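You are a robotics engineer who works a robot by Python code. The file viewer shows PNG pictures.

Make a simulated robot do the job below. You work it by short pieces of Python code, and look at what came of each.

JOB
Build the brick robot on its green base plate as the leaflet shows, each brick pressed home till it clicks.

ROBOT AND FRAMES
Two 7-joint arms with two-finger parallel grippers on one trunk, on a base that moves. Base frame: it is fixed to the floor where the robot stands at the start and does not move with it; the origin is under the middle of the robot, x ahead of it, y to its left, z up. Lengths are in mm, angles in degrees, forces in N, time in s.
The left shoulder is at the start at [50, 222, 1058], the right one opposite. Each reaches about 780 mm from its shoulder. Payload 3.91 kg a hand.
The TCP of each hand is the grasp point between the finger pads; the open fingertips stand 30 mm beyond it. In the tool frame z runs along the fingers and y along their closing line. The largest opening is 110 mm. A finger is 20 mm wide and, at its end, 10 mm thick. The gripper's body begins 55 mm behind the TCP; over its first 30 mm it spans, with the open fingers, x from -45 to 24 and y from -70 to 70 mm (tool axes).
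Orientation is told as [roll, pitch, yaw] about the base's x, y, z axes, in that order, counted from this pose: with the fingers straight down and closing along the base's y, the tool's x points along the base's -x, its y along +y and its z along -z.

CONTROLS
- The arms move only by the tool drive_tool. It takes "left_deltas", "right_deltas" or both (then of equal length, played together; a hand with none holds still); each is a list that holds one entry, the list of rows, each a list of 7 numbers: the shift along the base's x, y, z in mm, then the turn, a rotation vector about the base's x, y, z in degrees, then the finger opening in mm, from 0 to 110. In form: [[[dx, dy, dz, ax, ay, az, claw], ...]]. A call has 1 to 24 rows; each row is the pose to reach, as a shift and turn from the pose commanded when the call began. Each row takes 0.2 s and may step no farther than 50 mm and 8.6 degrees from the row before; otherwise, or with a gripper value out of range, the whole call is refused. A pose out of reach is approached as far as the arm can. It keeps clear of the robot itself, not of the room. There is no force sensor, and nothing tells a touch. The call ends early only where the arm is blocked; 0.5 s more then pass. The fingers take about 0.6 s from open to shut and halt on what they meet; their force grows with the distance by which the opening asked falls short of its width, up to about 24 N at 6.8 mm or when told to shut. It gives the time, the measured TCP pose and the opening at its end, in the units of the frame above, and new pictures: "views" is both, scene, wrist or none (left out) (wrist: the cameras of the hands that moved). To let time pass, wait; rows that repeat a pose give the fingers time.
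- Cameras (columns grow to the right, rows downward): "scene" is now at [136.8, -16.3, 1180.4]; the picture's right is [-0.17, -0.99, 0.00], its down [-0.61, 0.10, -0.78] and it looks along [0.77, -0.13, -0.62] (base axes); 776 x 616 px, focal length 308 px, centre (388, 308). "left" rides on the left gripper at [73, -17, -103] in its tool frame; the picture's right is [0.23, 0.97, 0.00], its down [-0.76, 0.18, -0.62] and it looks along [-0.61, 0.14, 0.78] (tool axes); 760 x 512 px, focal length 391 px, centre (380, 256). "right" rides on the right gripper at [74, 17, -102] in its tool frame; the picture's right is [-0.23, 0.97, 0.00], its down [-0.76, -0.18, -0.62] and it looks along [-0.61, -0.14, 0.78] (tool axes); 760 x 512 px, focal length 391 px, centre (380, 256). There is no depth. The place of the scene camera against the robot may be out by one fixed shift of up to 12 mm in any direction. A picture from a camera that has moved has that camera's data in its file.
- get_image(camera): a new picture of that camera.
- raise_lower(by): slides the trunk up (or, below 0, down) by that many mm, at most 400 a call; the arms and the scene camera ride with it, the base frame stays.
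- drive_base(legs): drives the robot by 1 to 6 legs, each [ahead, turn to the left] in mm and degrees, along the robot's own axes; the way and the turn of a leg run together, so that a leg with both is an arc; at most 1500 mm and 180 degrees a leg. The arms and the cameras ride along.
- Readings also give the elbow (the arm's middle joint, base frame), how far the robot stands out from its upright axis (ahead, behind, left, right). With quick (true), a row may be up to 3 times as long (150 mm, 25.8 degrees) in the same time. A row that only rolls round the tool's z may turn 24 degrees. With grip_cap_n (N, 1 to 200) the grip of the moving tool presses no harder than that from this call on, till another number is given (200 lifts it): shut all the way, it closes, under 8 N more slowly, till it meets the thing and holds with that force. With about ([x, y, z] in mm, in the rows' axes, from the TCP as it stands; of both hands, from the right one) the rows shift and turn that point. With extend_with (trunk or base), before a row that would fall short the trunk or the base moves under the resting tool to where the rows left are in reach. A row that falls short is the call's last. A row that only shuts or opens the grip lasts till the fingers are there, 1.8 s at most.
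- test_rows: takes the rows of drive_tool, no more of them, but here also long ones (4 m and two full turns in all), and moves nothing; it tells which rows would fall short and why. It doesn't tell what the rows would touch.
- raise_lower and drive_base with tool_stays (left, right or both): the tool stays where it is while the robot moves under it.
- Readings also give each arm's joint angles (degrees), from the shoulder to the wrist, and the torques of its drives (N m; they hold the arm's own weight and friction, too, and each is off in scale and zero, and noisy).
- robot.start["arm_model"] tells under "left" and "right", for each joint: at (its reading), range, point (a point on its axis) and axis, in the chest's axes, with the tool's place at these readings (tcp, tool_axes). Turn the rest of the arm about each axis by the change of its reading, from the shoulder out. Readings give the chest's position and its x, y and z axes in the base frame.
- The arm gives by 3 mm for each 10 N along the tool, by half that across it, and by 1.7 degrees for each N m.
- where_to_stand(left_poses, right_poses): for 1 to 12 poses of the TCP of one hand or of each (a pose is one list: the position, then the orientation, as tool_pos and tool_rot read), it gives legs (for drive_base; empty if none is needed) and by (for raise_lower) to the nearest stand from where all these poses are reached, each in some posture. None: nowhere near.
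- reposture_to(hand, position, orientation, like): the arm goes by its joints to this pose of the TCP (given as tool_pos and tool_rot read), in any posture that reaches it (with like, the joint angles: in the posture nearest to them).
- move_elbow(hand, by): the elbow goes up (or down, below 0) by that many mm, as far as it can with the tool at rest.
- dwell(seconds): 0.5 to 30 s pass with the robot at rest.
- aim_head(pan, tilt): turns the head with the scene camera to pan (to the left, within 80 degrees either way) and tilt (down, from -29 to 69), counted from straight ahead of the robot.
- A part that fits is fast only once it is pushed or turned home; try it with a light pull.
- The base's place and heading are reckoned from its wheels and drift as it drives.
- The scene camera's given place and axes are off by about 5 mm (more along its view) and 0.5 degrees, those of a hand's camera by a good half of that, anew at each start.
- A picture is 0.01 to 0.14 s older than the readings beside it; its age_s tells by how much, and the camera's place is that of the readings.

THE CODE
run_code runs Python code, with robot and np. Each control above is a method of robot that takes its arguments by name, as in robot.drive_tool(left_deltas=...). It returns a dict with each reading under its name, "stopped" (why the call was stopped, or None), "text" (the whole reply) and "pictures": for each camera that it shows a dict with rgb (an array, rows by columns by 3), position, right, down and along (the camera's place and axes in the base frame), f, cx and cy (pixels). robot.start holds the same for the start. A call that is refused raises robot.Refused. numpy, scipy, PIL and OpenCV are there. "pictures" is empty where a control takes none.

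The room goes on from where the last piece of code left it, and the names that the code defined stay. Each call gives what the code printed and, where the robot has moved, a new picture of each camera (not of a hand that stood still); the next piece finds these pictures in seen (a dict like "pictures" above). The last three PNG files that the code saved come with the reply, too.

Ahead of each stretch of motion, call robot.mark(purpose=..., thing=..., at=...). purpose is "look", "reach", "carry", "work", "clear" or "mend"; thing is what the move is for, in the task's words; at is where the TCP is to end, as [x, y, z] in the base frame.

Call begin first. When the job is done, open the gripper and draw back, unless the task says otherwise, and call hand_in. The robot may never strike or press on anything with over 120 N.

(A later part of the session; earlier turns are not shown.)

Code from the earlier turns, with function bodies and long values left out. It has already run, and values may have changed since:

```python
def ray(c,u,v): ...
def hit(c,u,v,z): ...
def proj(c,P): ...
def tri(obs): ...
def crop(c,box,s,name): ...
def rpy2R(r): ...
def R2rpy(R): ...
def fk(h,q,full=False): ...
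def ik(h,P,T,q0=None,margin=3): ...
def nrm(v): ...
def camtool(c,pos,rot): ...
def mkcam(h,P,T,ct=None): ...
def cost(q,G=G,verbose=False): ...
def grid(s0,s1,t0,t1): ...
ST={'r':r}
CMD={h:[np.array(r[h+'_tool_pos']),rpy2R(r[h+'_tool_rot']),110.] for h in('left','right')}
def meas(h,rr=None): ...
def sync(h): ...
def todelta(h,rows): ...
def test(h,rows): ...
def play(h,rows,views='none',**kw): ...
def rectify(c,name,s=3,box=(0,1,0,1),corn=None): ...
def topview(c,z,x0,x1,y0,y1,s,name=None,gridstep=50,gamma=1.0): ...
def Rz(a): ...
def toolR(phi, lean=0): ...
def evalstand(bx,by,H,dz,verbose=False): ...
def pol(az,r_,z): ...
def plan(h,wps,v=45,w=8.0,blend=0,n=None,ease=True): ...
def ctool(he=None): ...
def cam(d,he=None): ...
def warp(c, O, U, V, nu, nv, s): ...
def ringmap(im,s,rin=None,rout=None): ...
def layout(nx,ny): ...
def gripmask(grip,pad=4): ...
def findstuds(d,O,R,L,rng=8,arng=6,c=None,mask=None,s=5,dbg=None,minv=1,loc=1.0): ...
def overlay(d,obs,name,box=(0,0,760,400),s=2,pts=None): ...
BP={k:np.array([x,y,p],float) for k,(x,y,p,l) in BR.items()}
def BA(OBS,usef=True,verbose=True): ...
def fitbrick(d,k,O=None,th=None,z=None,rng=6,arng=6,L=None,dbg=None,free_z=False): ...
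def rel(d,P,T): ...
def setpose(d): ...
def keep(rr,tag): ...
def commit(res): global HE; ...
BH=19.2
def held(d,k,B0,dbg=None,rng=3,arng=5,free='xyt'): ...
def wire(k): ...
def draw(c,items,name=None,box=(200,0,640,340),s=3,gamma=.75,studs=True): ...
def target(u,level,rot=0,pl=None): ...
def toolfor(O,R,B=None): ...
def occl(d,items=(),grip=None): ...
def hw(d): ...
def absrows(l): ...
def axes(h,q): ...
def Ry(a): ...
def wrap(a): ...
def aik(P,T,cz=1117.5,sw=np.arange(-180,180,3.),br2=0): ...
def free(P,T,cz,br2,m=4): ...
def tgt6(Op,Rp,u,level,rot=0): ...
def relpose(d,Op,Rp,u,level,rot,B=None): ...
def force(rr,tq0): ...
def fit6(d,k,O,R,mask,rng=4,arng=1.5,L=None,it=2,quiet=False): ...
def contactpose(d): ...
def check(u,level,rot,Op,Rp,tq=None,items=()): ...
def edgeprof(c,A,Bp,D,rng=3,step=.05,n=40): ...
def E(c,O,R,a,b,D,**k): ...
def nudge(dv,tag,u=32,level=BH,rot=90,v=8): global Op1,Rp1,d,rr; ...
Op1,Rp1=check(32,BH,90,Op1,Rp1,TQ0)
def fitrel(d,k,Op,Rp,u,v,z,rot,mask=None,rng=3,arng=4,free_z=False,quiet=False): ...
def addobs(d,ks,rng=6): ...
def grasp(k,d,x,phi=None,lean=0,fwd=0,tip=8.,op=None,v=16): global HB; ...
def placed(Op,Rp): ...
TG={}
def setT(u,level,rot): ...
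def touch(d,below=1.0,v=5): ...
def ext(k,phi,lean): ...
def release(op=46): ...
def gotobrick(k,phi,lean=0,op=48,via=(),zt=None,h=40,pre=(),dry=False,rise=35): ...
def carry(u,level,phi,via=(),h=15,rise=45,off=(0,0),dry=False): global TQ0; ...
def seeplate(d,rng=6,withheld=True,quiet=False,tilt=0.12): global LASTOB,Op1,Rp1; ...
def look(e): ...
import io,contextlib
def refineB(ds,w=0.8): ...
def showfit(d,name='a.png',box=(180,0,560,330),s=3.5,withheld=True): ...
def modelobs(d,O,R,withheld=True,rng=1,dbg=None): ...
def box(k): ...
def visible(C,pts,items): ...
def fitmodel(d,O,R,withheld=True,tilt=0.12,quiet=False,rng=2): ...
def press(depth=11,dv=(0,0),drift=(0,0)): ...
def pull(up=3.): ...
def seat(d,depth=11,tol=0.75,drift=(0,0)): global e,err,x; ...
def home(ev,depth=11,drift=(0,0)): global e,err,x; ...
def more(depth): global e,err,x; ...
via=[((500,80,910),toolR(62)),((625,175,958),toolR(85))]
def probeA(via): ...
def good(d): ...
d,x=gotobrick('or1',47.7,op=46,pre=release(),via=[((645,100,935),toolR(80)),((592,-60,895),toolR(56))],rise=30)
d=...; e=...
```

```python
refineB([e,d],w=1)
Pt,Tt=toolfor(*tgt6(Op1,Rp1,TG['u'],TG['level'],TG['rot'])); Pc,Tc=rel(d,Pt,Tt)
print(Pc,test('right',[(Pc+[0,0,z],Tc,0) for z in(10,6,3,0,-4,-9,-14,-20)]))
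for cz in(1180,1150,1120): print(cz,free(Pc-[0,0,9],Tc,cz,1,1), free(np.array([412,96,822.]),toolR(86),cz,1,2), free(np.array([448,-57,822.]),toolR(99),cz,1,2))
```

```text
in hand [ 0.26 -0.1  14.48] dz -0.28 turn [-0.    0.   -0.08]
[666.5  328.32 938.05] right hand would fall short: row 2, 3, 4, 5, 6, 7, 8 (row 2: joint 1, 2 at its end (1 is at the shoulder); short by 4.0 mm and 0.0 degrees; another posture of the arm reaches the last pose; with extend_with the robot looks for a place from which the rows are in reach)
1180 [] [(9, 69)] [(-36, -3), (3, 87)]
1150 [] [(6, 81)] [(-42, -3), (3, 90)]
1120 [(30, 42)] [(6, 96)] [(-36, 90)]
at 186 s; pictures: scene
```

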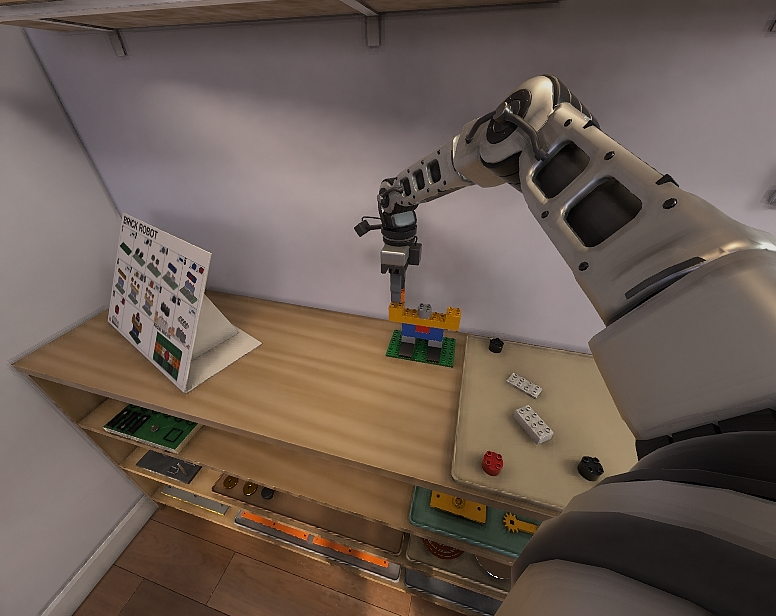

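```python
robot.mark(purpose="carry", thing="first orange round brick (trunk down, so that the arm reaches its place)", at=[float(a) for a in CMD['right'][0]])
rr=robot.raise_lower(by=-62,tool_stays='right'); ST['r']=rr; print(rr['right_joint angles'],rr['right_tool_pos'],rr['chest position'],rr['stopped'])
g=robot.get_image(camera='right'); d=keep(g,'hov_or1b'); seeplate(d); relpose(d,Op1,Rp1,TG['u'],TG['level'],TG['rot']); TQ0=np.array(rr['right_joint torques'])
Pt,Tt=toolfor(*tgt6(Op1,Rp1,TG['u'],TG['level'],TG['rot'])); Pc,Tc=rel(d,Pt,Tt)
t=test('right',[(Pc+[0,0,z],Tc,0) for z in(10,6,3,0,-4,-9,-12)]); print(t)
if 'every row' in t: ok=seat(d,depth=9)
```

```text
[-59.0, 145.3, 15.6, 53.9, -33.4, 69.3, -45.4] [665.5, 329.2, 953.5] [-4.0, 125.0, 1118.7] None
  model {'plate': 15, 'yel10': 1, 'greyR': 3} at [670.04 264.37 788.93] yaw 92.44 tilt [-0.01 -0.02] rms 0.1 dropped []
brick vs its place (along, across, up) [-1.76  0.53 15.17] turn [ 0.03  0.03 -0.28]
every row is in reach
right at [666.6 330.4 942.2] rpy [ -0.1  -0.2 -87.3] grip 30.4 err [-0.81  2.34  1.17] t 188.2
  model {'plate': 14, 'greyR': 2} at [669.13 266.51 789.61] yaw 92.53 tilt [ 0.   -0.08] rms 0.1 dropped []
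brick vs its place (along, across, up) [ 0.03 -0.04  3.14] turn [0.02 0.1  0.17]
  rel or1 n 4 u,v,turn,z [ 63.95   0.03   0.06 137.54] rms 0.06
  rel or1 n 4 u,v,turn,z [ 63.98   0.02   0.06 137.59] rms 0.06
  force [ 0.13 -0.23 -0.35]
right at [667.1 330.3 937.9] rpy [  0.3  -0.2 -87.4] grip 30.4 err [-0.3   2.23  9.07] t 189.1
  model {'plate': 14, 'greyR': 2} at [668.69 266.55 789.46] yaw 92.48 tilt [-0.01  0.06] rms 0.07 dropped []
brick vs its place (along, across, up) [-0.19  0.04 -0.33] turn [-0.24 -0.09  0.16]
  rel or1 n 4 u,v,turn,z [ 63.75   0.08   0.02 134.07] rms 0.06
  rel or1 n 4 u,v,turn,z [ 63.75   0.08   0.02 134.07] rms 0.06
  force [  0.79   2.9  -14.42]
right at [668.  330.7 940.5] rpy [  0.1  -0.2 -87.3] grip 30.4 err [ 0.6   2.63 -0.33] t 189.9
  model {'plate': 14, 'greyR': 2} at [670.17 267.6  791.49] yaw 92.54 tilt [ 0.06 -0.47] rms 0.07 dropped []
brick vs its place (along, across, up) [ 0.21 -0.01 -0.16] turn [-0.12  0.42  0.13]
  rel or1 n 4 u,v,turn,z [ 64.13   0.04   0.06 134.24] rms 0.12
  rel or1 n 4 u,v,turn,z [ 64.35  -0.02   0.06 134.6 ] rms 0.09
  force [-0.81 -2.3   4.69]
FAST
at 190 s; pictures: scene, right, left
```

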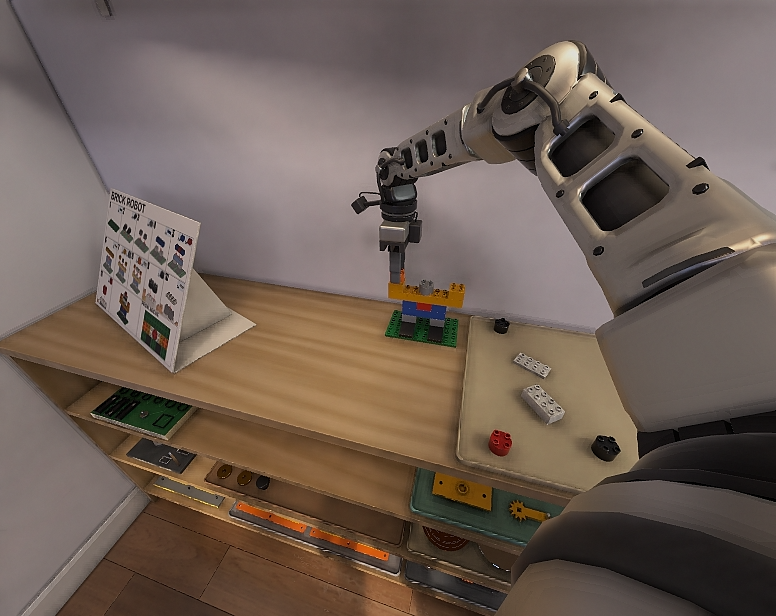

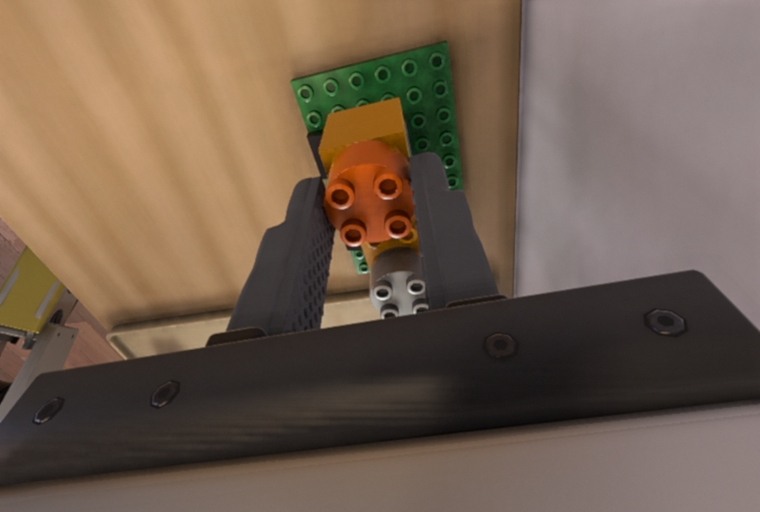

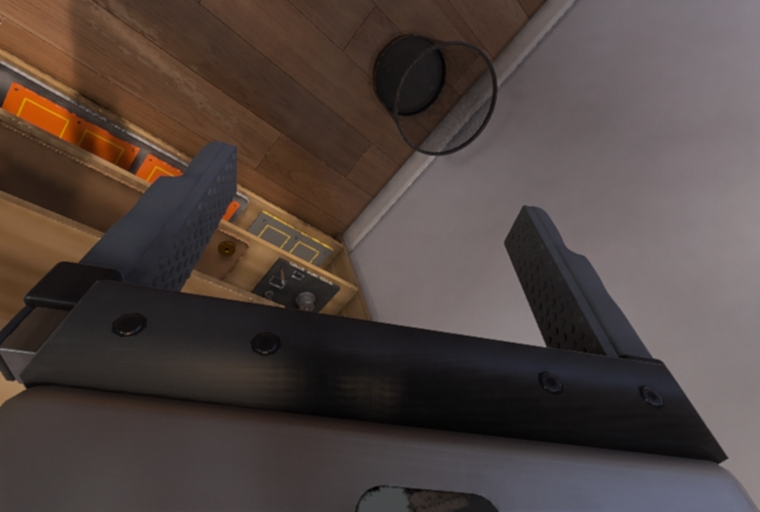

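```python
BP['plate']=np.array([669.8,264.4,92.5]); TG['up']=2.9
d,x=gotobrick('or2',123.6,op=46,pre=release(),via=[((640,170,965),toolR(98)),((590,-120,905),toolR(118))],rise=30)
if x is not None and np.linalg.norm(x[:2]-BP['or2'][:2])<4:
    e=grasp('or2',d,x,phi=x[2]+90)
    d=carry(-64,7*BH,92,via=[((620,0,945),toolR(108)),((660,160,978),toolR(95))])
```

```text
right at [666.3 329.2 937.2] rpy [  0.    0.  -87.5] grip 46.3 err [-1.1   1.13 -0.73] t 190.5
15 every row is in reach
right at [ 573.7 -210.4  862.3] rpy [ -0.1   0.2 -56.1] grip 46.3 err [-0.35  3.27  0.64] t 194.0
[45.3, 127.2, -100.4, 87.5, -52.6, 48.9, -124.5] [350.5, -193.5, 1232.7]
or2 n 4 pose [ 574.92 -214.72   33.62  807.46] rms 0.13 score 5.3
  off by [ 0.88 -1.05 -0.02]
right at [ 574.7 -212.5  821.2] rpy [  0.1  -0.1 -56.3] grip 30.2 err [-0.22  2.22 -0.46] t 195.6
held or2 n 4 delta [-0.05  0.45 -0.   -0.   -0.    0.01] rms 0.12 O [ 0.46 -0.08 14.2 ]
held or2 n 4 delta [-0.05 -0.16 -0.26 -0.   -0.    0.02] rms 0.11 O [ 0.3  -0.12 14.46]
13 every row is in reach to [672.66 200.01 937.99] [  0.09  -0.05 -87.57] rot 270
right at [671.  201.4 952.2] rpy [  0.1   0.  -87.4] grip 30.2 err [-1.66  1.39 -0.79] t 198.8
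[-38.1, 125.3, 7.6, 75.1, -51.4, 66.7, -44.6] [479.2, 10.6, 1244.2]
  model {'plate': 8, 'yel10': 4, 'greyR': 1} at [671.84 265.09 790.41] yaw 92.51 tilt [-0.02  0.07] rms 0.07 dropped []
held or2 n 4 delta [ 0.04 -0.25 -0.    0.   -0.    0.1 ] rms 0.11 O [ 0.21 -0.04 14.2 ]
held or2 n 4 delta [-0.05 -0.55 -0.52  0.    0.    0.09] rms 0.03 O [-0.09 -0.12 14.72]
brick vs its place (along, across, up) [-0.74  2.01 13.91] turn [-0.02 -0.2   0.11]
at 199 s; pictures: scene, right
```

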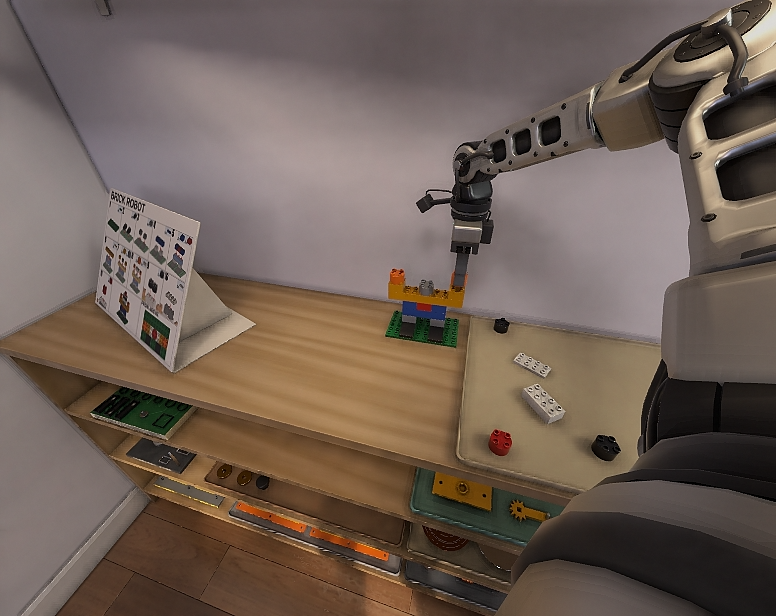

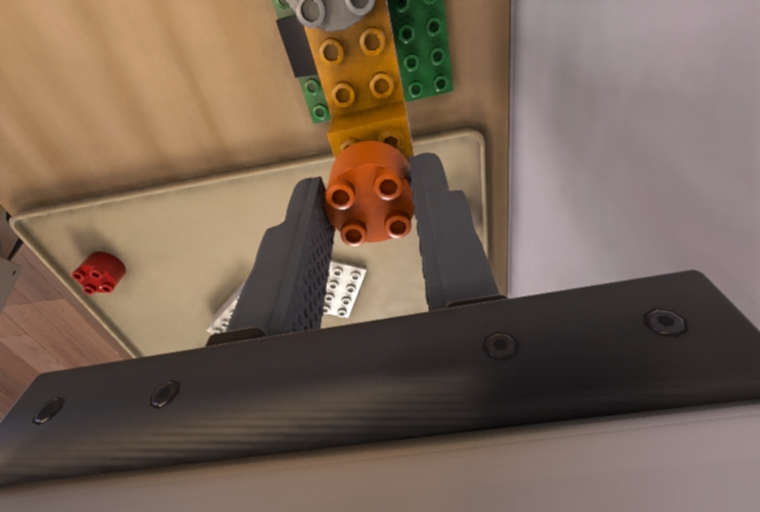

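```python
refineB([e,d],w=0.8); ok=seat(d,depth=9)
```

```text
in hand [ 0.15 -0.11 14.51] dz -0.31 turn [-0.   -0.    0.06]
right at [672.7 203.1 941.7] rpy [  0.   -0.1 -87.4] grip 30.2 err [-1.97  1.91 -0.89] t 199.9
  model {'plate': 9, 'yel10': 4, 'greyR': 1} at [669.16 266.09 789.2 ] yaw 92.64 tilt [0.07 0.16] rms 0.11 dropped []
brick vs its place (along, across, up) [-0.12 -0.08  3.86] turn [-0.01 -0.12  0.01]
  rel or2 n 4 u,v,turn,z [-64.26  -0.09 270.08 138.26] rms 0.08
  rel or2 n 4 u,v,turn,z [-64.45  -0.04 270.08 137.94] rms 0.05
  force [ 0.24 -0.29  1.14]
right at [672.9 203.7 939. ] rpy [  0.4   0.  -87.4] grip 30.2 err [-1.66  2.29  8.61] t 200.8
  model {'plate': 9, 'yel10': 4, 'greyR': 2} at [670.64 266.64 790.33] yaw 92.59 tilt [0.02 0.06] rms 0.15 dropped []
brick vs its place (along, across, up) [0.09 0.07 0.07] turn [-0.28 -0.07  0.04]
  rel or2 n 4 u,v,turn,z [-64.05   0.03 269.96 134.47] rms 0.03
  rel or2 n 4 u,v,turn,z [-64.09   0.04 269.96 134.41] rms 0.03
  force [  2.05   5.49 -16.34]
right at [673.1 203.6 943. ] rpy [  0.   -0.2 -87.3] grip 30.2 err [-1.46  2.19  0.61] t 201.6
  model {'plate': 9, 'yel10': 4, 'greyR': 2} at [669.66 265.77 793.01] yaw 92.71 tilt [0.28 0.63] rms 0.16 dropped []
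brick vs its place (along, across, up) [-0.15  0.04  0.28] turn [-0.21 -0.49  0.01]
  rel or2 n 4 u,v,turn,z [-64.3   -0.02 270.01 134.68] rms 0.12
  rel or2 n 4 u,v,turn,z [-64.56   0.05 270.   134.22] rms 0.08
  force [0.41 0.6  1.9 ]
FAST
at 202 s; pictures: scene, right
```

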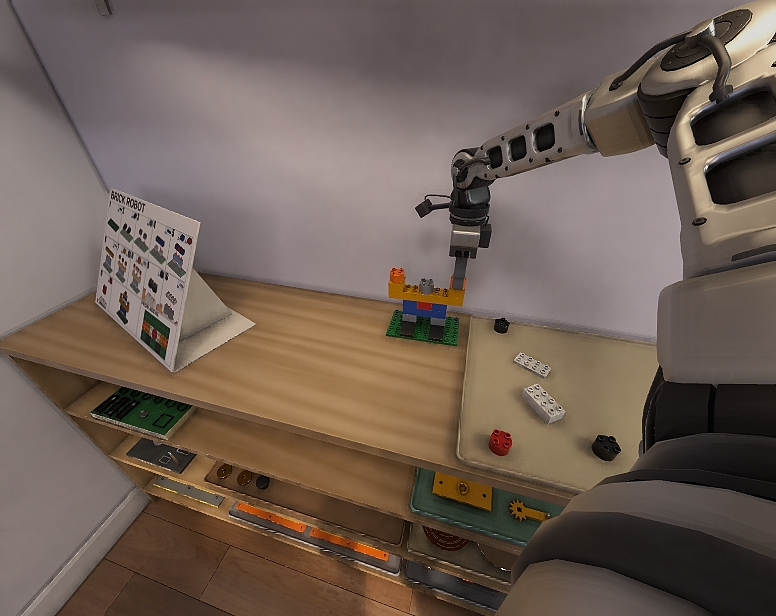

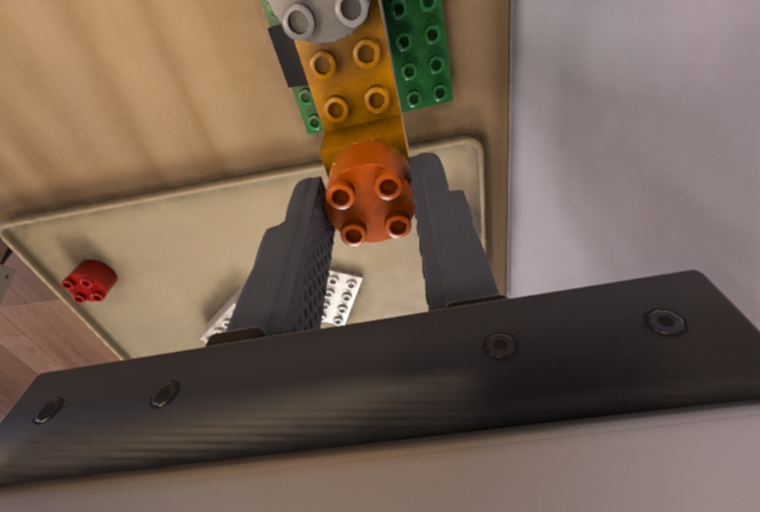

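```python
BP['plate']=np.array([671.2,264.8,92.6]); TG['up']=3.1
d,x=gotobrick('white',37.5,op=46,pre=release(),via=[((610,135,945),toolR(74)),((535,50,900),toolR(48))],rise=30)
if x is not None and np.linalg.norm(x[:2]-BP['white'][:2])<4:
    e=grasp('white',d,x)
    d=carry(0,7*BH,92,via=[((555,130,940),toolR(62)),((625,240,980),toolR(86))])
    if d is not None: showfit(d,box=(200,0,560,330))
```

```text
right at [673.2 203.1 940.7] rpy [  0.   -0.2 -87.3] grip 46.2 err [-1.36  1.69  1.41] t 202.3
8 every row is in reach
right at [509.2  26.1 862.7] rpy [   0.3    0.3 -142.5] grip 46.2 err [-0.44  0.21  1.04] t 204.5
[-1.4, 132.3, -54.9, 125.0, -64.7, 26.5, 15.9] [410.3, -70.9, 1305.8]
white n 8 pose [510.98  25.69  37.76 807.46] rms 0.18 score 5.4
  off by [ 1.34 -0.2   0.04]
right at [511.   28.  820.9] rpy [   0.1   -0.3 -141.9] grip 30.5 err [ 0.02  2.31 -0.76] t 206.8
held white n 8 delta [-1.07  0.02 -0.   -0.   -0.   -0.02] rms 0.11 O [-1.01 -0.03 14.2 ]
held white n 8 delta [-0.09  0.03 -0.16 -0.    0.    0.02] rms 0.1 O [-1.1  -0.06 14.36]
10 every row is in reach to [671.17 265.87 937.99] [  0.02  -0.24 -87.11] rot 0
right at [670.1 268.8 951.5] rpy [  0.1  -0.3 -87.1] grip 30.5 err [-1.07  2.93 -1.49] t 209.3
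[-51.0, 133.3, 18.0, 65.6, -46.8, 68.7, -43.2] [479.0, 70.9, 1234.4]
  model {'plate': 13, 'or1': 2, 'or2': 2} at [671.59 264.92 791.08] yaw 92.9 tilt [-0.04 -0.03] rms 0.11 dropped []
held white n 8 delta [-0.07  0.05 -0.   -0.   -0.   -0.08] rms 0.1 O [-1.08 -0.08 14.2 ]
held white n 8 delta [-0.18  0.09 -0.2  -0.    0.   -0.07] rms 0.08 O [-1.19 -0.11 14.41]
brick vs its place (along, across, up) [-0.02  0.28 13.31] turn [-0.04  0.05 -0.28]
at 209 s; pictures: scene, right, a.png
```

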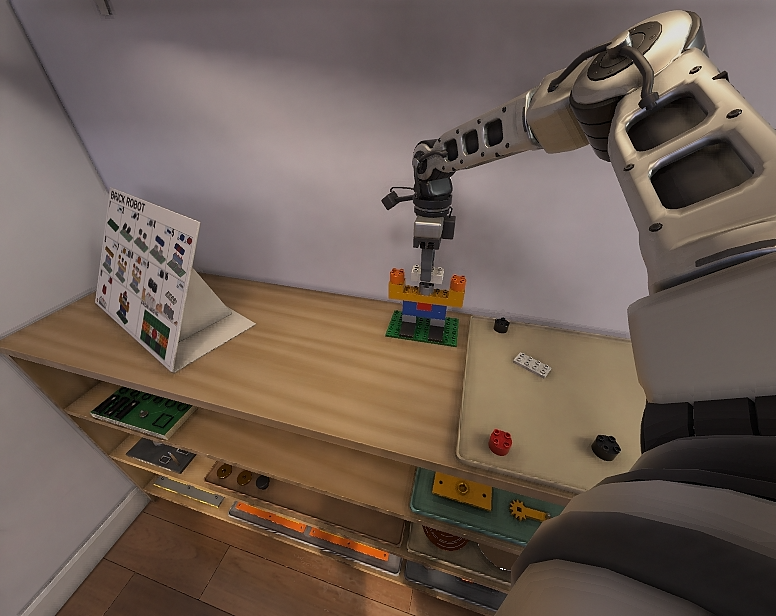

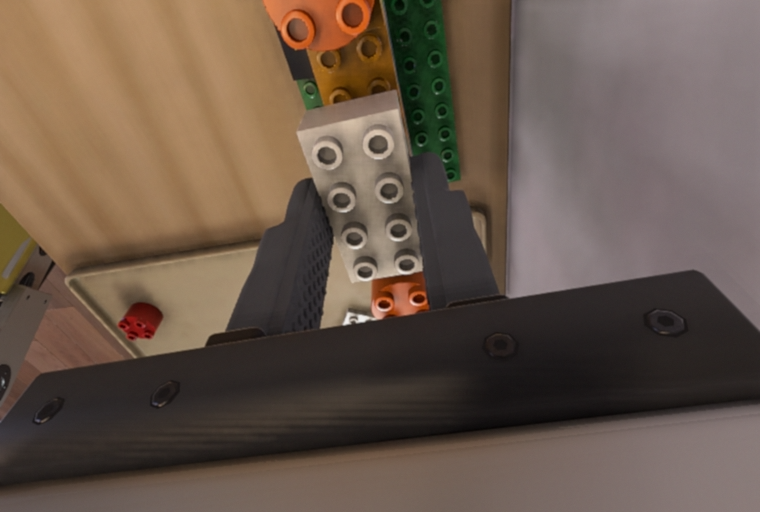

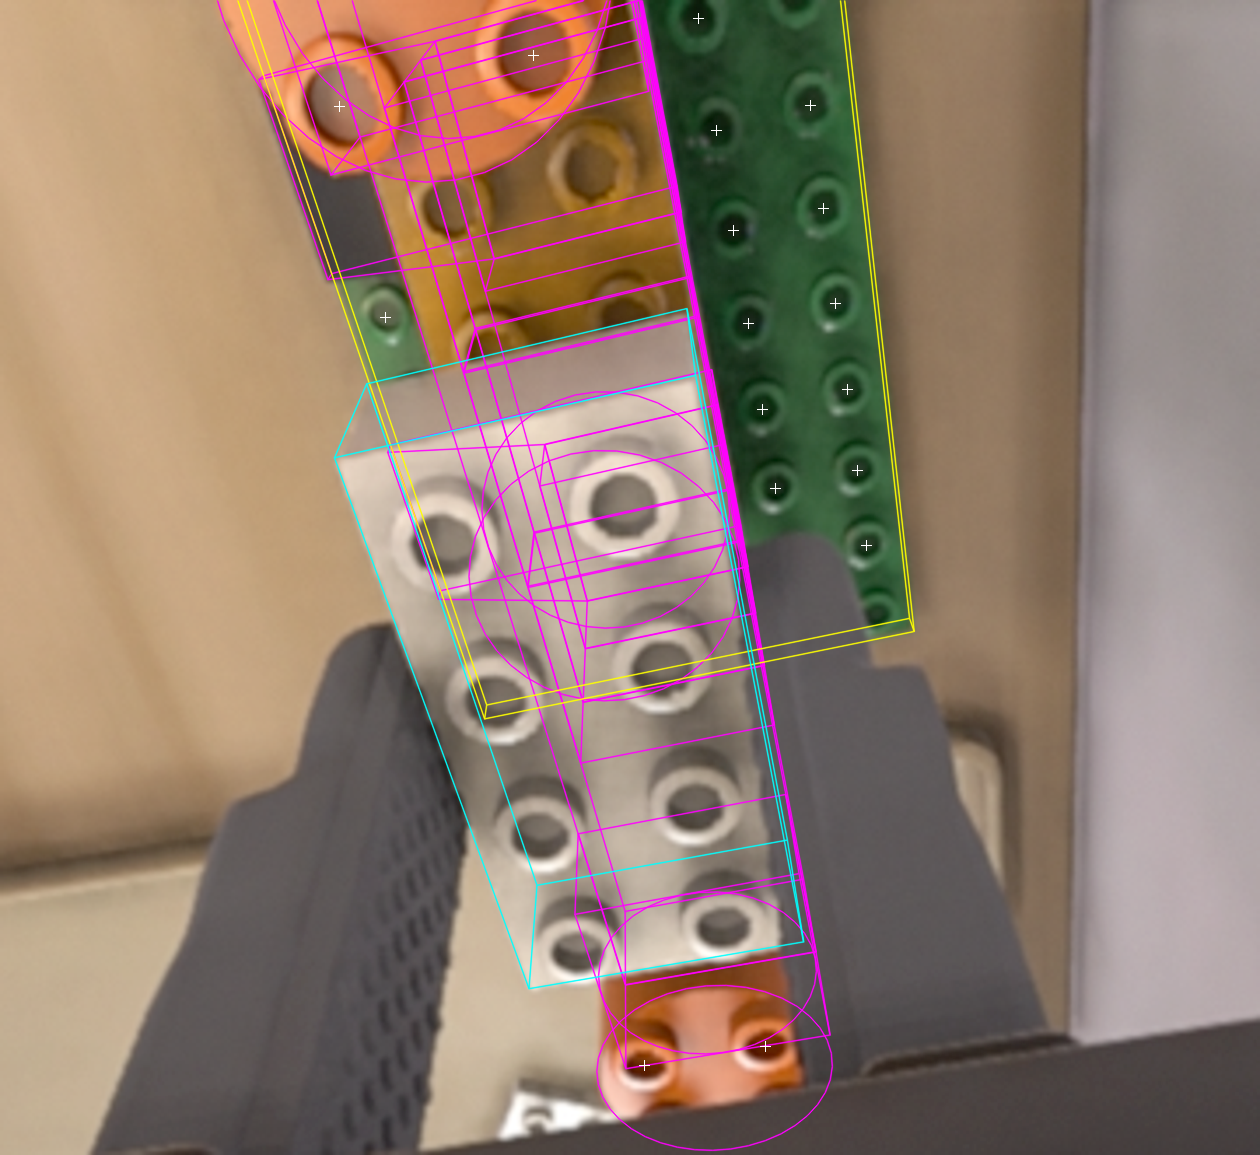

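```python
refineB([e,d],w=1); ok=seat(d,depth=10)
```

```text
in hand [-1.14 -0.08 14.39] dz -0.18 turn [-0.    0.   -0.03]
right at [670.9 268.5 943. ] rpy [  0.   -0.3 -86.6] grip 30.5 err [-0.61  2.47 -0.06] t 210.2
  model {'plate': 13, 'or1': 2} at [670.51 266.43 790.17] yaw 92.83 tilt [0.05 0.01] rms 0.11 dropped []
brick vs its place (along, across, up) [ 0.32 -0.42  4.34] turn [-0.05  0.01  0.21]
  rel white n 8 u,v,turn,z [  0.29  -0.39   0.18 138.74] rms 0.1
  rel white n 8 u,v,turn,z [  0.3   -0.4    0.18 138.75] rms 0.1
  force [0.64 0.34 0.22]
right at [670.8 267.7 939. ] rpy [  0.4  -0.1 -86.8] grip 30.5 err [-0.24  2.06  9.14] t 211.2
  model {'plate': 12, 'or1': 2} at [670.58 265.88 790.42] yaw 92.8 tilt [-0.02  0.05] rms 0.1 dropped []
brick vs its place (along, across, up) [-0.05 -0.01  0.22] turn [-0.28 -0.17  0.1 ]
  rel white n 8 u,v,turn,z [ -0.1    0.     0.12 134.62] rms 0.09
  rel white n 8 u,v,turn,z [ -0.14   0.01   0.12 134.55] rms 0.09
  force [  0.21   2.24 -16.13]
right at [671.2 267.5 942.7] rpy [  0.1  -0.3 -86.6] grip 30.5 err [ 0.16  1.86 -0.16] t 212.0
  model {'plate': 12, 'or1': 2} at [670.32 265.74 794.4 ] yaw 92.87 tilt [0.11 0.1 ] rms 0.12 dropped []
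brick vs its place (along, across, up) [-0.08 -0.04 -0.12] turn [-0.16 -0.06  0.14]
  rel white n 8 u,v,turn,z [ -0.13  -0.03   0.14 134.28] rms 0.08
  rel white n 8 u,v,turn,z [ -0.1   -0.04   0.14 134.33] rms 0.08
  force [1.42 1.84 0.38]
FAST
at 212 s; pictures: scene, right
```

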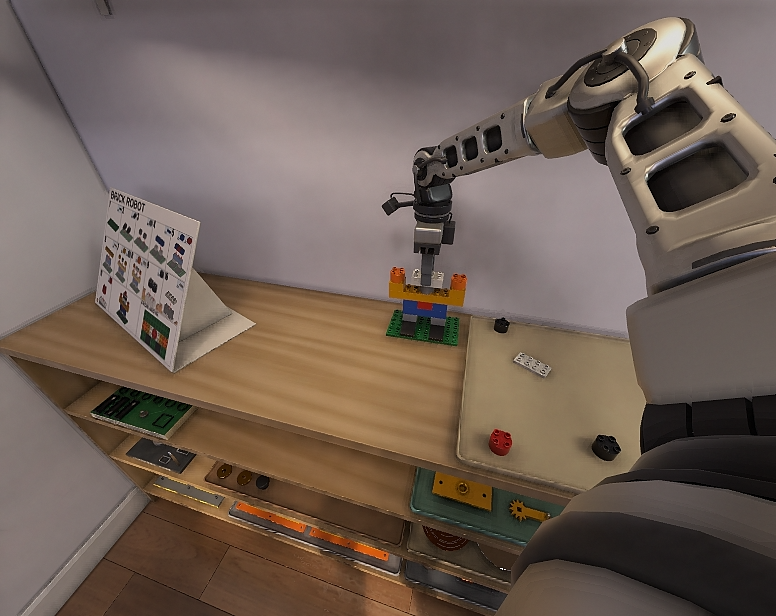

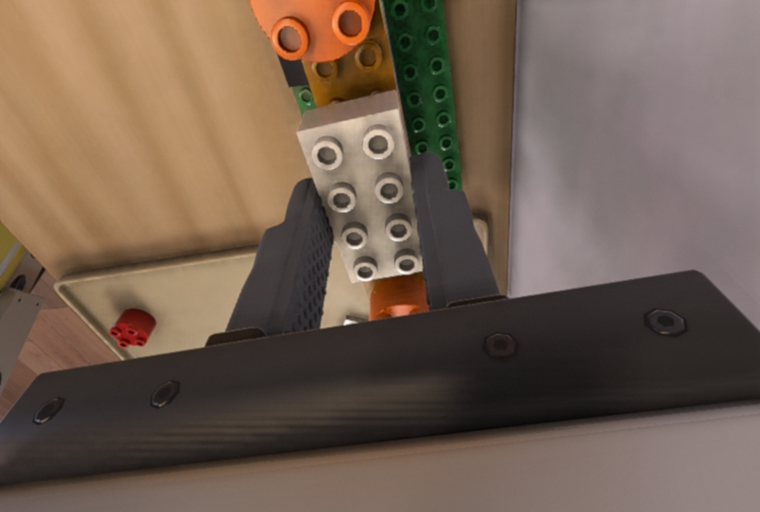

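```python
BP['plate']=np.array([671.3,264.2,92.85]); TG['up']=3.8
print(BP['blackR1'],ext('blackR1',183,14))
d,x=gotobrick('blackR1',183,lean=14,op=46,pre=release(),via=[((665,170,985),toolR(135,6)),((692,100,950),toolR(175,13))],rise=35)
```

```text
[711.5   92.44 125.7 ] 736
right at [669.8 267.6 939.3] rpy [  0.1  -0.3 -86.6] grip 45.6 err [-1.24  1.96  0.24] t 212.6
14 every row is in reach
right at [703.7  94.5 860.5] rpy [  0.2 -13.9   2.9] grip 45.6 err [-0.55  2.44 -0.27] t 215.9
[-6.7, 96.0, -14.3, 85.2, -93.3, 60.4, -128.4] [467.0, -105.4, 1143.0]
blackR1 n 4 pose [712.3   91.2  125.58 807.46] rms 0.14 score 3.4
  off by [ 0.8  -1.24 -0.12]
at 216 s; pictures: scene, right
```

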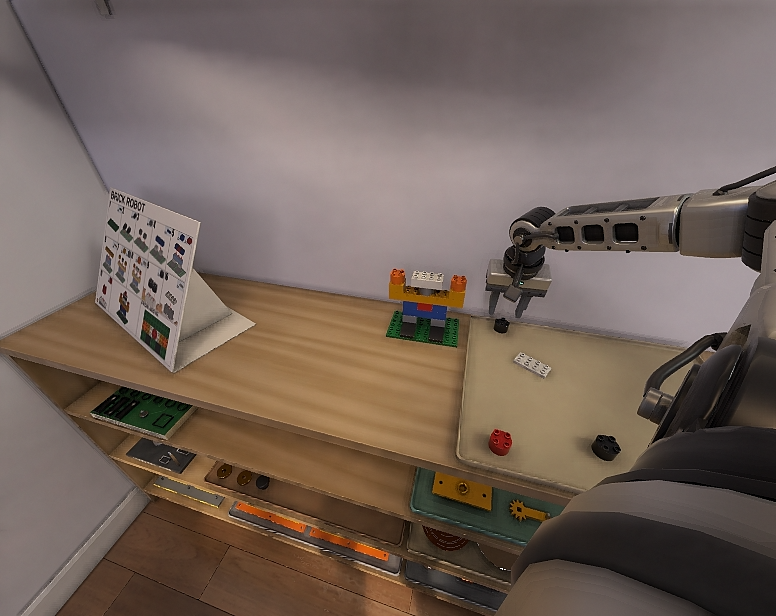

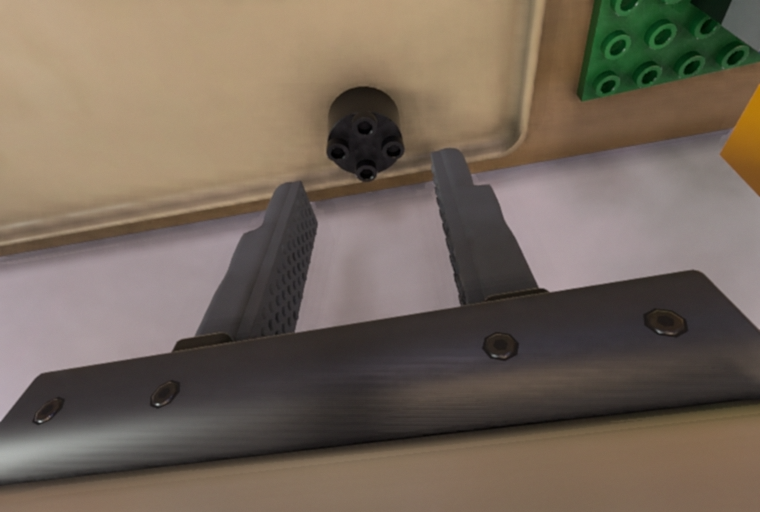

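```python
e=grasp('blackR1',d,x,phi=183,lean=14,tip=9.5,fwd=-1)
d=carry(-16,8*BH,150,via=[((688,125,985),toolR(172,14)),((668,215,996),toolR(155,14))],rise=120)
if d is not None: showfit(d,box=(200,0,560,330))
```

```text
right at [706.1  92.9 823.1] rpy [ -0.2 -14.    3.4] grip 30.8 err [0.05 2.03 0.83] t 217.5
held blackR1 n 4 delta [-0.34 -0.46 -0.    0.   -0.   -0.29] rms 0.12 O [-3.03 -0.02 16.02]
held blackR1 n 4 delta [-0.34 -0.37 -0.51  0.    0.    0.03] rms 0.1 O [-3.39 -0.11 16.64]
8 every row is in reach to [666.17 251.61 957.8 ] [ -0.2  -14.03 -29.13] rot 0
right at [665.1 253.  971.6] rpy [ -0.4 -13.9 -29.1] grip 30.8 err [-1.07  1.39 -1.2 ] t 219.6
[-43.4, 131.7, 18.3, 78.4, -66.9, 68.7, -85.6] [477.0, 50.2, 1255.2]
  model {'plate': 4, 'yel10': 1, 'or1': 1, 'white': 4} at [671.3  264.58 790.42] yaw 93.02 tilt [-0.12 -0.11] rms 0.1 dropped []
held blackR1 n 4 delta [-0.08  0.05 -0.    0.    0.    0.04] rms 0.28 O [-3.03 -0.11 16.02]
held blackR1 n 4 delta [-0.83 -0.73 -1.04 -0.    0.    0.03] rms 0.17 O [-3.81 -0.33 17.29]
brick vs its place (along, across, up) [-0.09 -0.25 13.98] turn [ 0.32  0.14 -0.12]
at 220 s; pictures: scene, right, a.png
```

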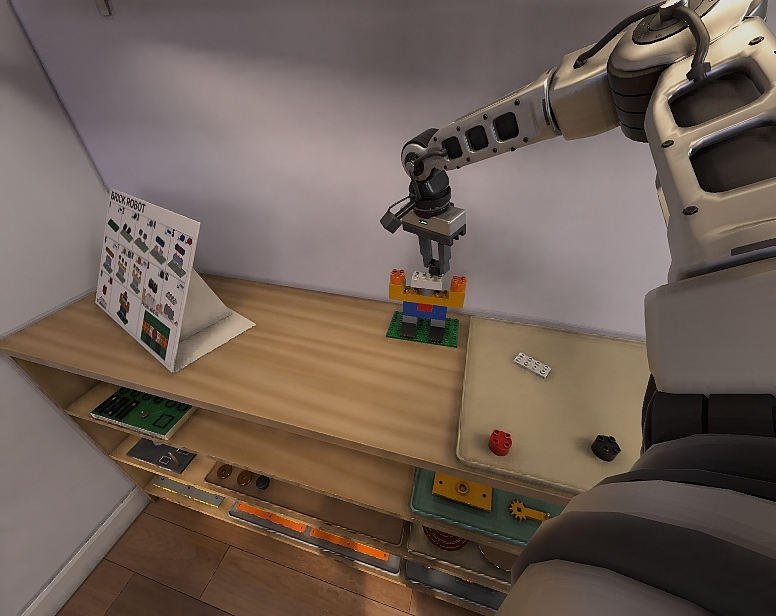

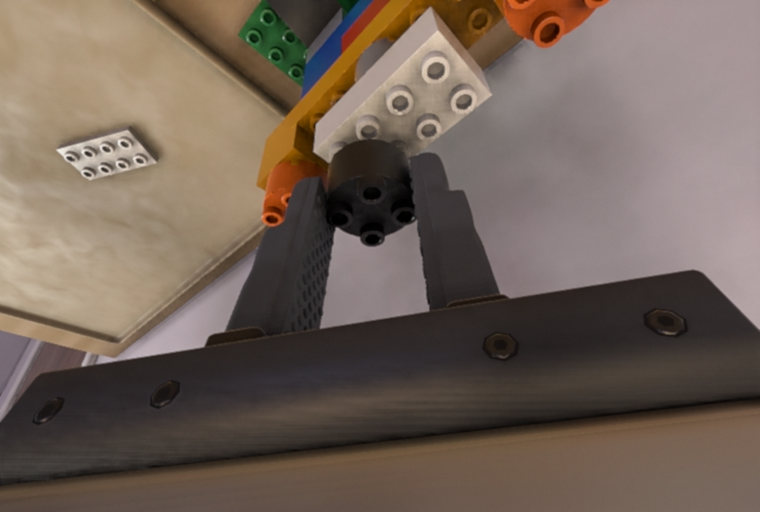

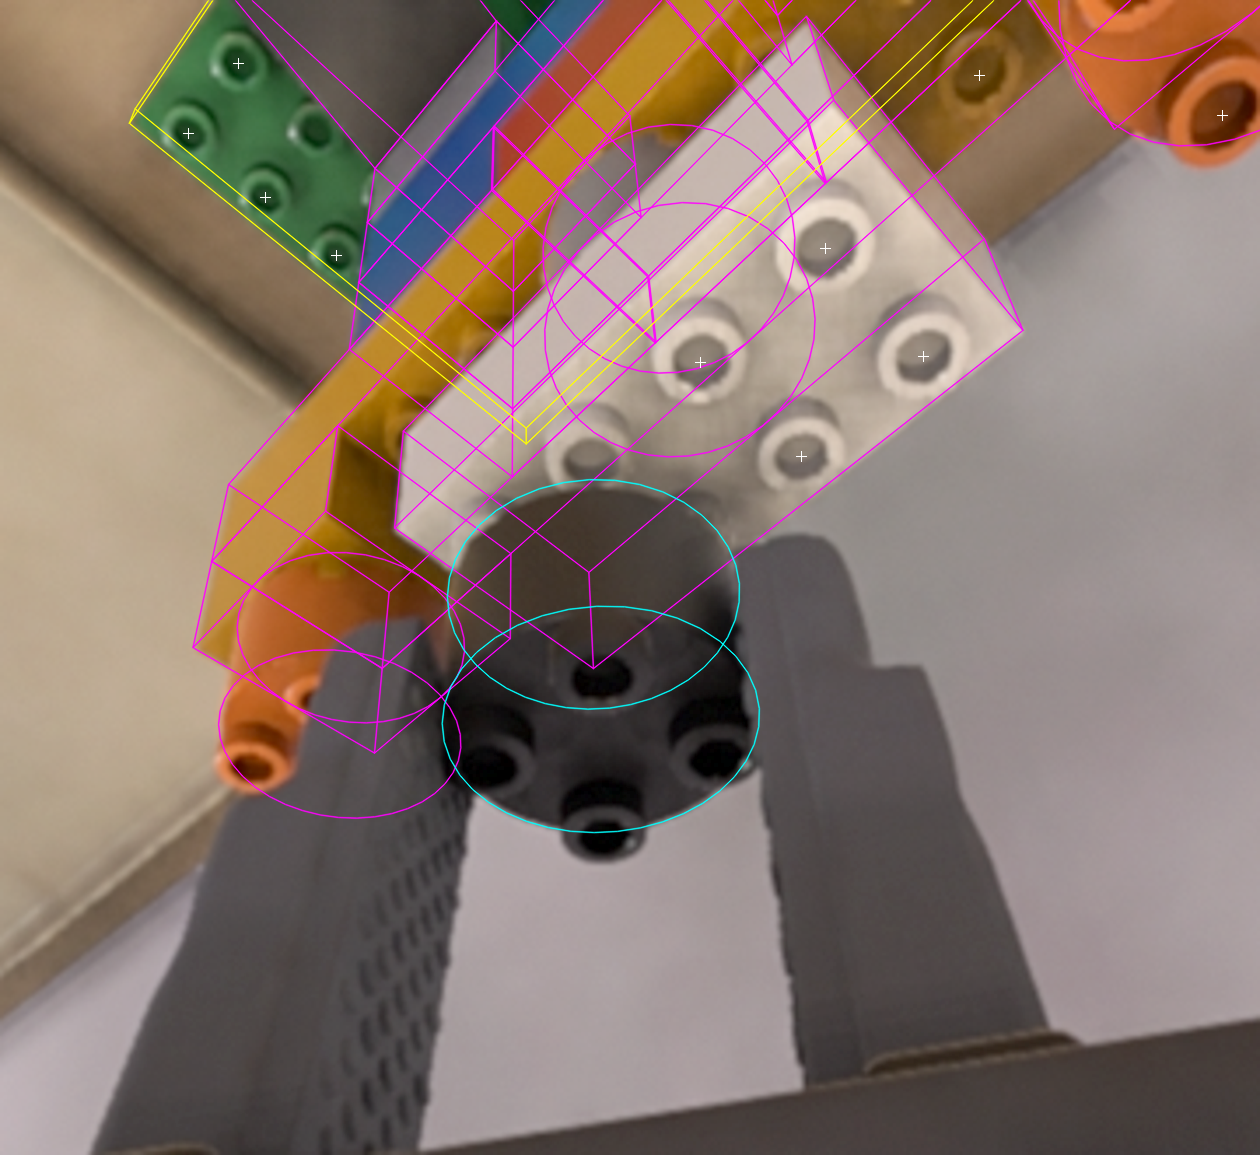

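```python
refineB([e,d],w=0.2); ok=seat(d,depth=9)
showfit(e,box=(240,20,520,290),s=4.5)
```

```text
in hand [-3.13 -0.09 16.21] dz -0.16 turn [0.   0.   0.01]
right at [664.6 254.4 962.4] rpy [  0.  -14.1 -29.1] grip 30.8 err [-1.16  2.61  0.25] t 220.5
  model {'plate': 4, 'yel10': 1, 'or1': 1, 'white': 3} at [670.52 266.02 789.94] yaw 92.92 tilt [-0.05  0.  ] rms 0.13 dropped []
brick vs its place (along, across, up) [-0.08 -0.1   3.94] turn [-0.18 -0.11  0.02]
  rel blackR1 n 4 u,v,turn,z [-16.13  -0.07  -0.07 157.54] rms 0.21
  rel blackR1 n 4 u,v,turn,z [-16.74  -0.72  -0.07 156.69] rms 0.1
  force [ 0.56  0.48 -0.05]
right at [664.8 253.2 957.7] rpy [  0.1 -14.7 -29.2] grip 30.8 err [-0.86  1.29  7.75] t 221.4
  model {'plate': 4, 'yel10': 1, 'or1': 3, 'white': 3} at [669.62 265.91 789.97] yaw 92.95 tilt [-0.01 -0.07] rms 0.16 dropped []
brick vs its place (along, across, up) [-0.03 -0.08 -0.11] turn [-0.6   0.1  -0.07]
  rel blackR1 n 4 u,v,turn,z [-16.15  -0.08  -0.02 153.49] rms 0.22
  rel blackR1 n 4 u,v,turn,z [-16.66  -0.64  -0.01 152.78] rms 0.18
  force [  3.     5.61 -18.67]
right at [665.3 254.5 960.3] rpy [  0.  -14.3 -29. ] grip 30.8 err [-0.36  2.59 -1.65] t 222.2
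  model {'plate': 4, 'yel10': 1, 'or1': 3, 'white': 3} at [669.27 266.39 791.99] yaw 93.02 tilt [ 0.2 -0.1] rms 0.14 dropped []
brick vs its place (along, across, up) [-0.04 -0.08 -0.02] turn [-0.44  0.09 -0.06]
  rel blackR1 n 4 u,v,turn,z [-16.12  -0.09   0.04 153.58] rms 0.27
  rel blackR1 n 4 u,v,turn,z [-16.75  -0.74   0.05 152.75] rms 0.23
  force [2.34 0.54 0.22]
FAST
at 222 s; pictures: scene, right, a.png
```

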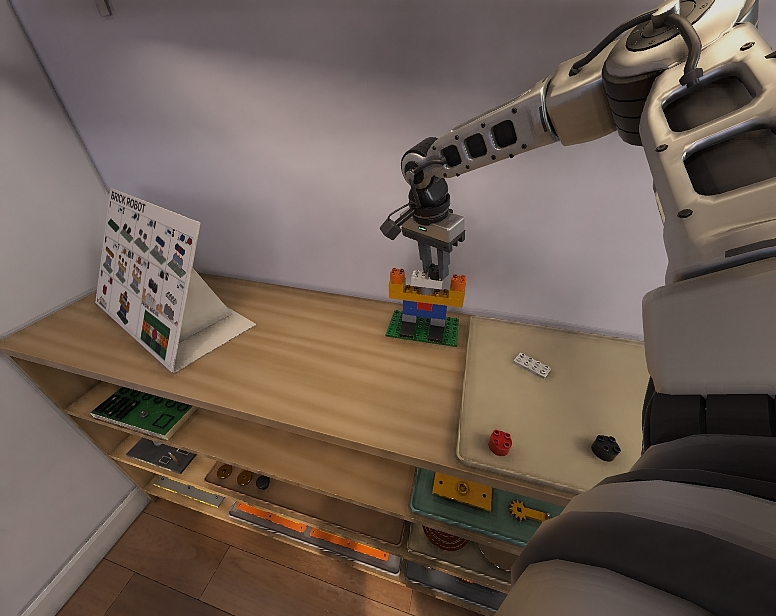

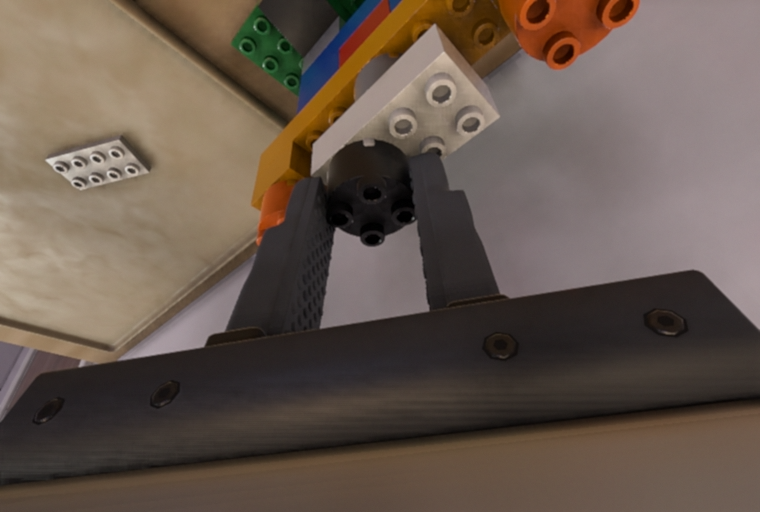

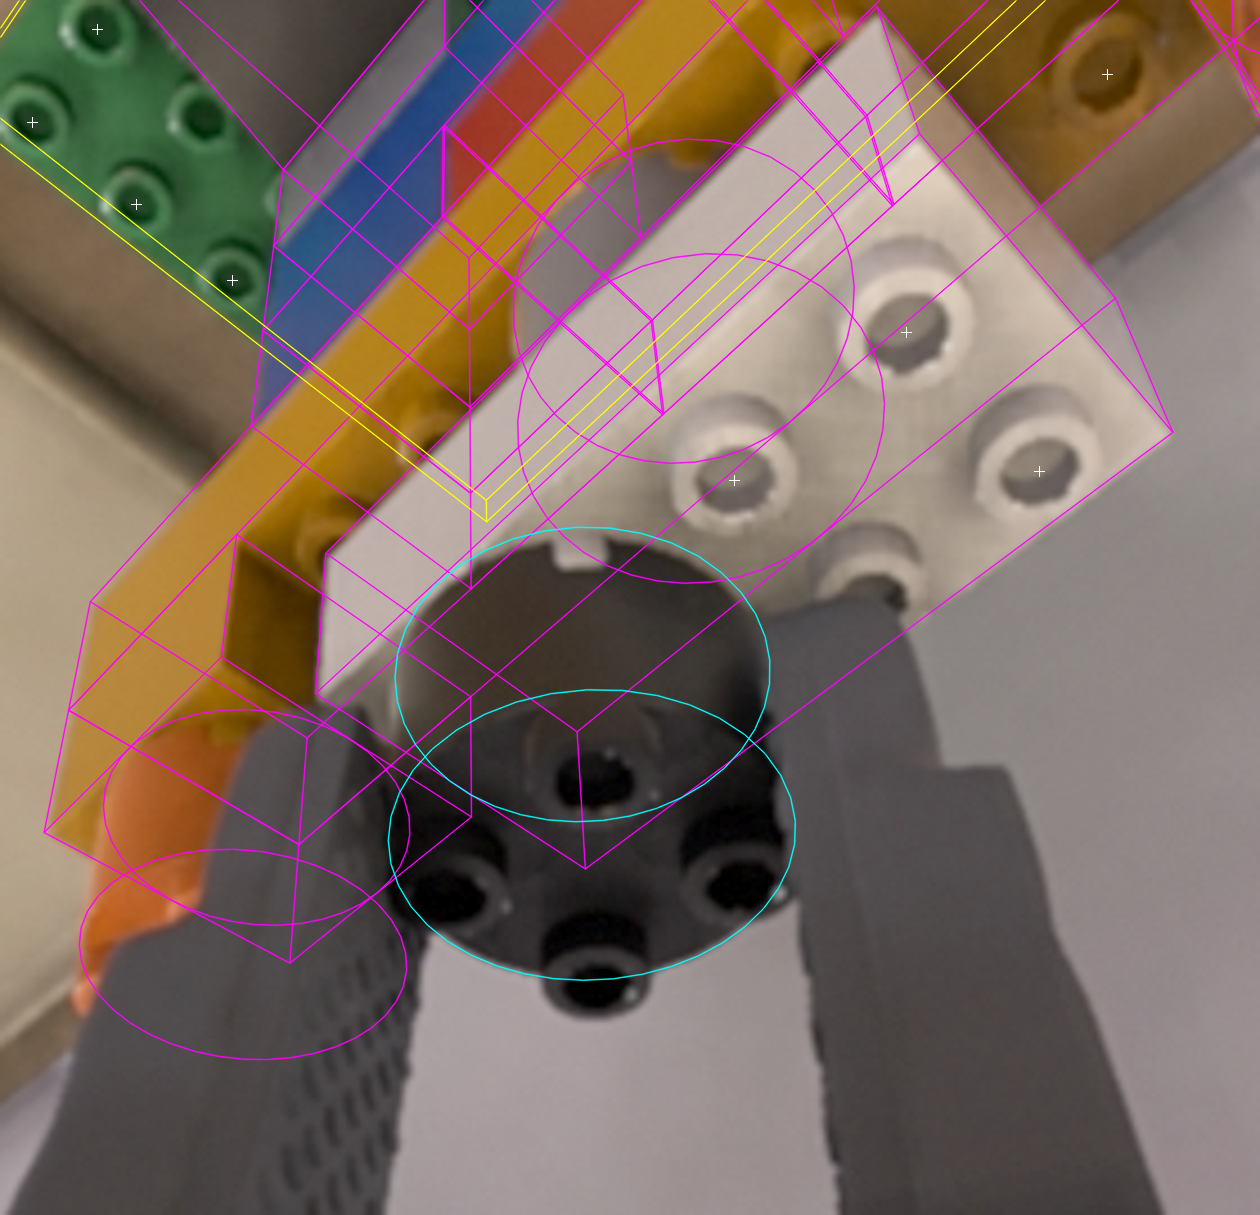

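```python
BP['plate']=np.array([670.8,264.2,93.0]); TG['up']=3.2
d,x=gotobrick('blackR2',99,op=46,pre=release(),via=[((595,180,975),toolR(132,9)),((480,-5,910),toolR(106,1))],rise=35)
if x is not None and np.linalg.norm(x[:2]-BP['blackR2'][:2])<4:
    e=grasp('blackR2',d,x)
    d=carry(16,8*BH,92,via=[((520,80,935),toolR(97)),((615,250,995),toolR(94))],off=(4,0))
    if d is not None: showfit(d,box=(200,0,560,330))
```

```text
right at [665.6 254.4 958.9] rpy [  0.1 -14.3 -29. ] grip 45.8 err [-0.06  2.49  0.15] t 222.9
11 every row is in reach
right at [447.2 -55.8 860.9] rpy [  0.1   0.2 -80.9] grip 45.8 err [-0.95  1.13 -0.76] t 225.6
[27.4, 136.7, -87.0, 133.8, -82.5, 29.5, -48.9] [337.6, -156.6, 1300.8]
blackR2 n 4 pose [448.73 -58.44  99.17 807.46] rms 0.07 score 4.8
  off by [ 0.58 -1.51  0.14]
right at [448.  -57.  821.1] rpy [  0.    0.1 -80.9] grip 30.3 err [-0.73  1.44 -0.56] t 227.3
held blackR2 n 4 delta [ 0.05  0.14 -0.   -0.   -0.   -0.  ] rms 0.12 O [ 0.03 -0.13 14.2 ]
held blackR2 n 4 delta [-0.17  0.06 -0.29  0.   -0.   -0.11] rms 0.11 O [-0.14 -0.19 14.49]
13 every row is in reach to [670.1  280.13 957.19] [ -0.03   0.1  -87.05] rot 0
right at [670.5 285.9 971.8] rpy [ -0.2   0.4 -86.9] grip 30.3 err [ 0.61  1.77 -0.39] t 230.4
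[-52.7, 134.0, 23.9, 62.2, -48.5, 73.0, -42.1] [478.8, 75.3, 1234.1]
  model {'plate': 15, 'or1': 4, 'or2': 2, 'blackR1': 4} at [671.18 264.01 789.92] yaw 93.1 tilt [-0.2  0. ] rms 0.11 dropped []
held blackR2 n 4 delta [-0.36  0.09 -0.   -0.    0.   -0.07] rms 0.12 O [-0.34 -0.22 14.2 ]
held blackR2 n 4 delta [-0.5   0.13 -0.23 -0.    0.   -0.07] rms 0.11 O [-0.47 -0.26 14.43]
brick vs its place (along, across, up) [ 4.23 -0.21 14.48] turn [ 0.32 -0.27  0.04]
at 230 s; pictures: scene, right, a.png
```

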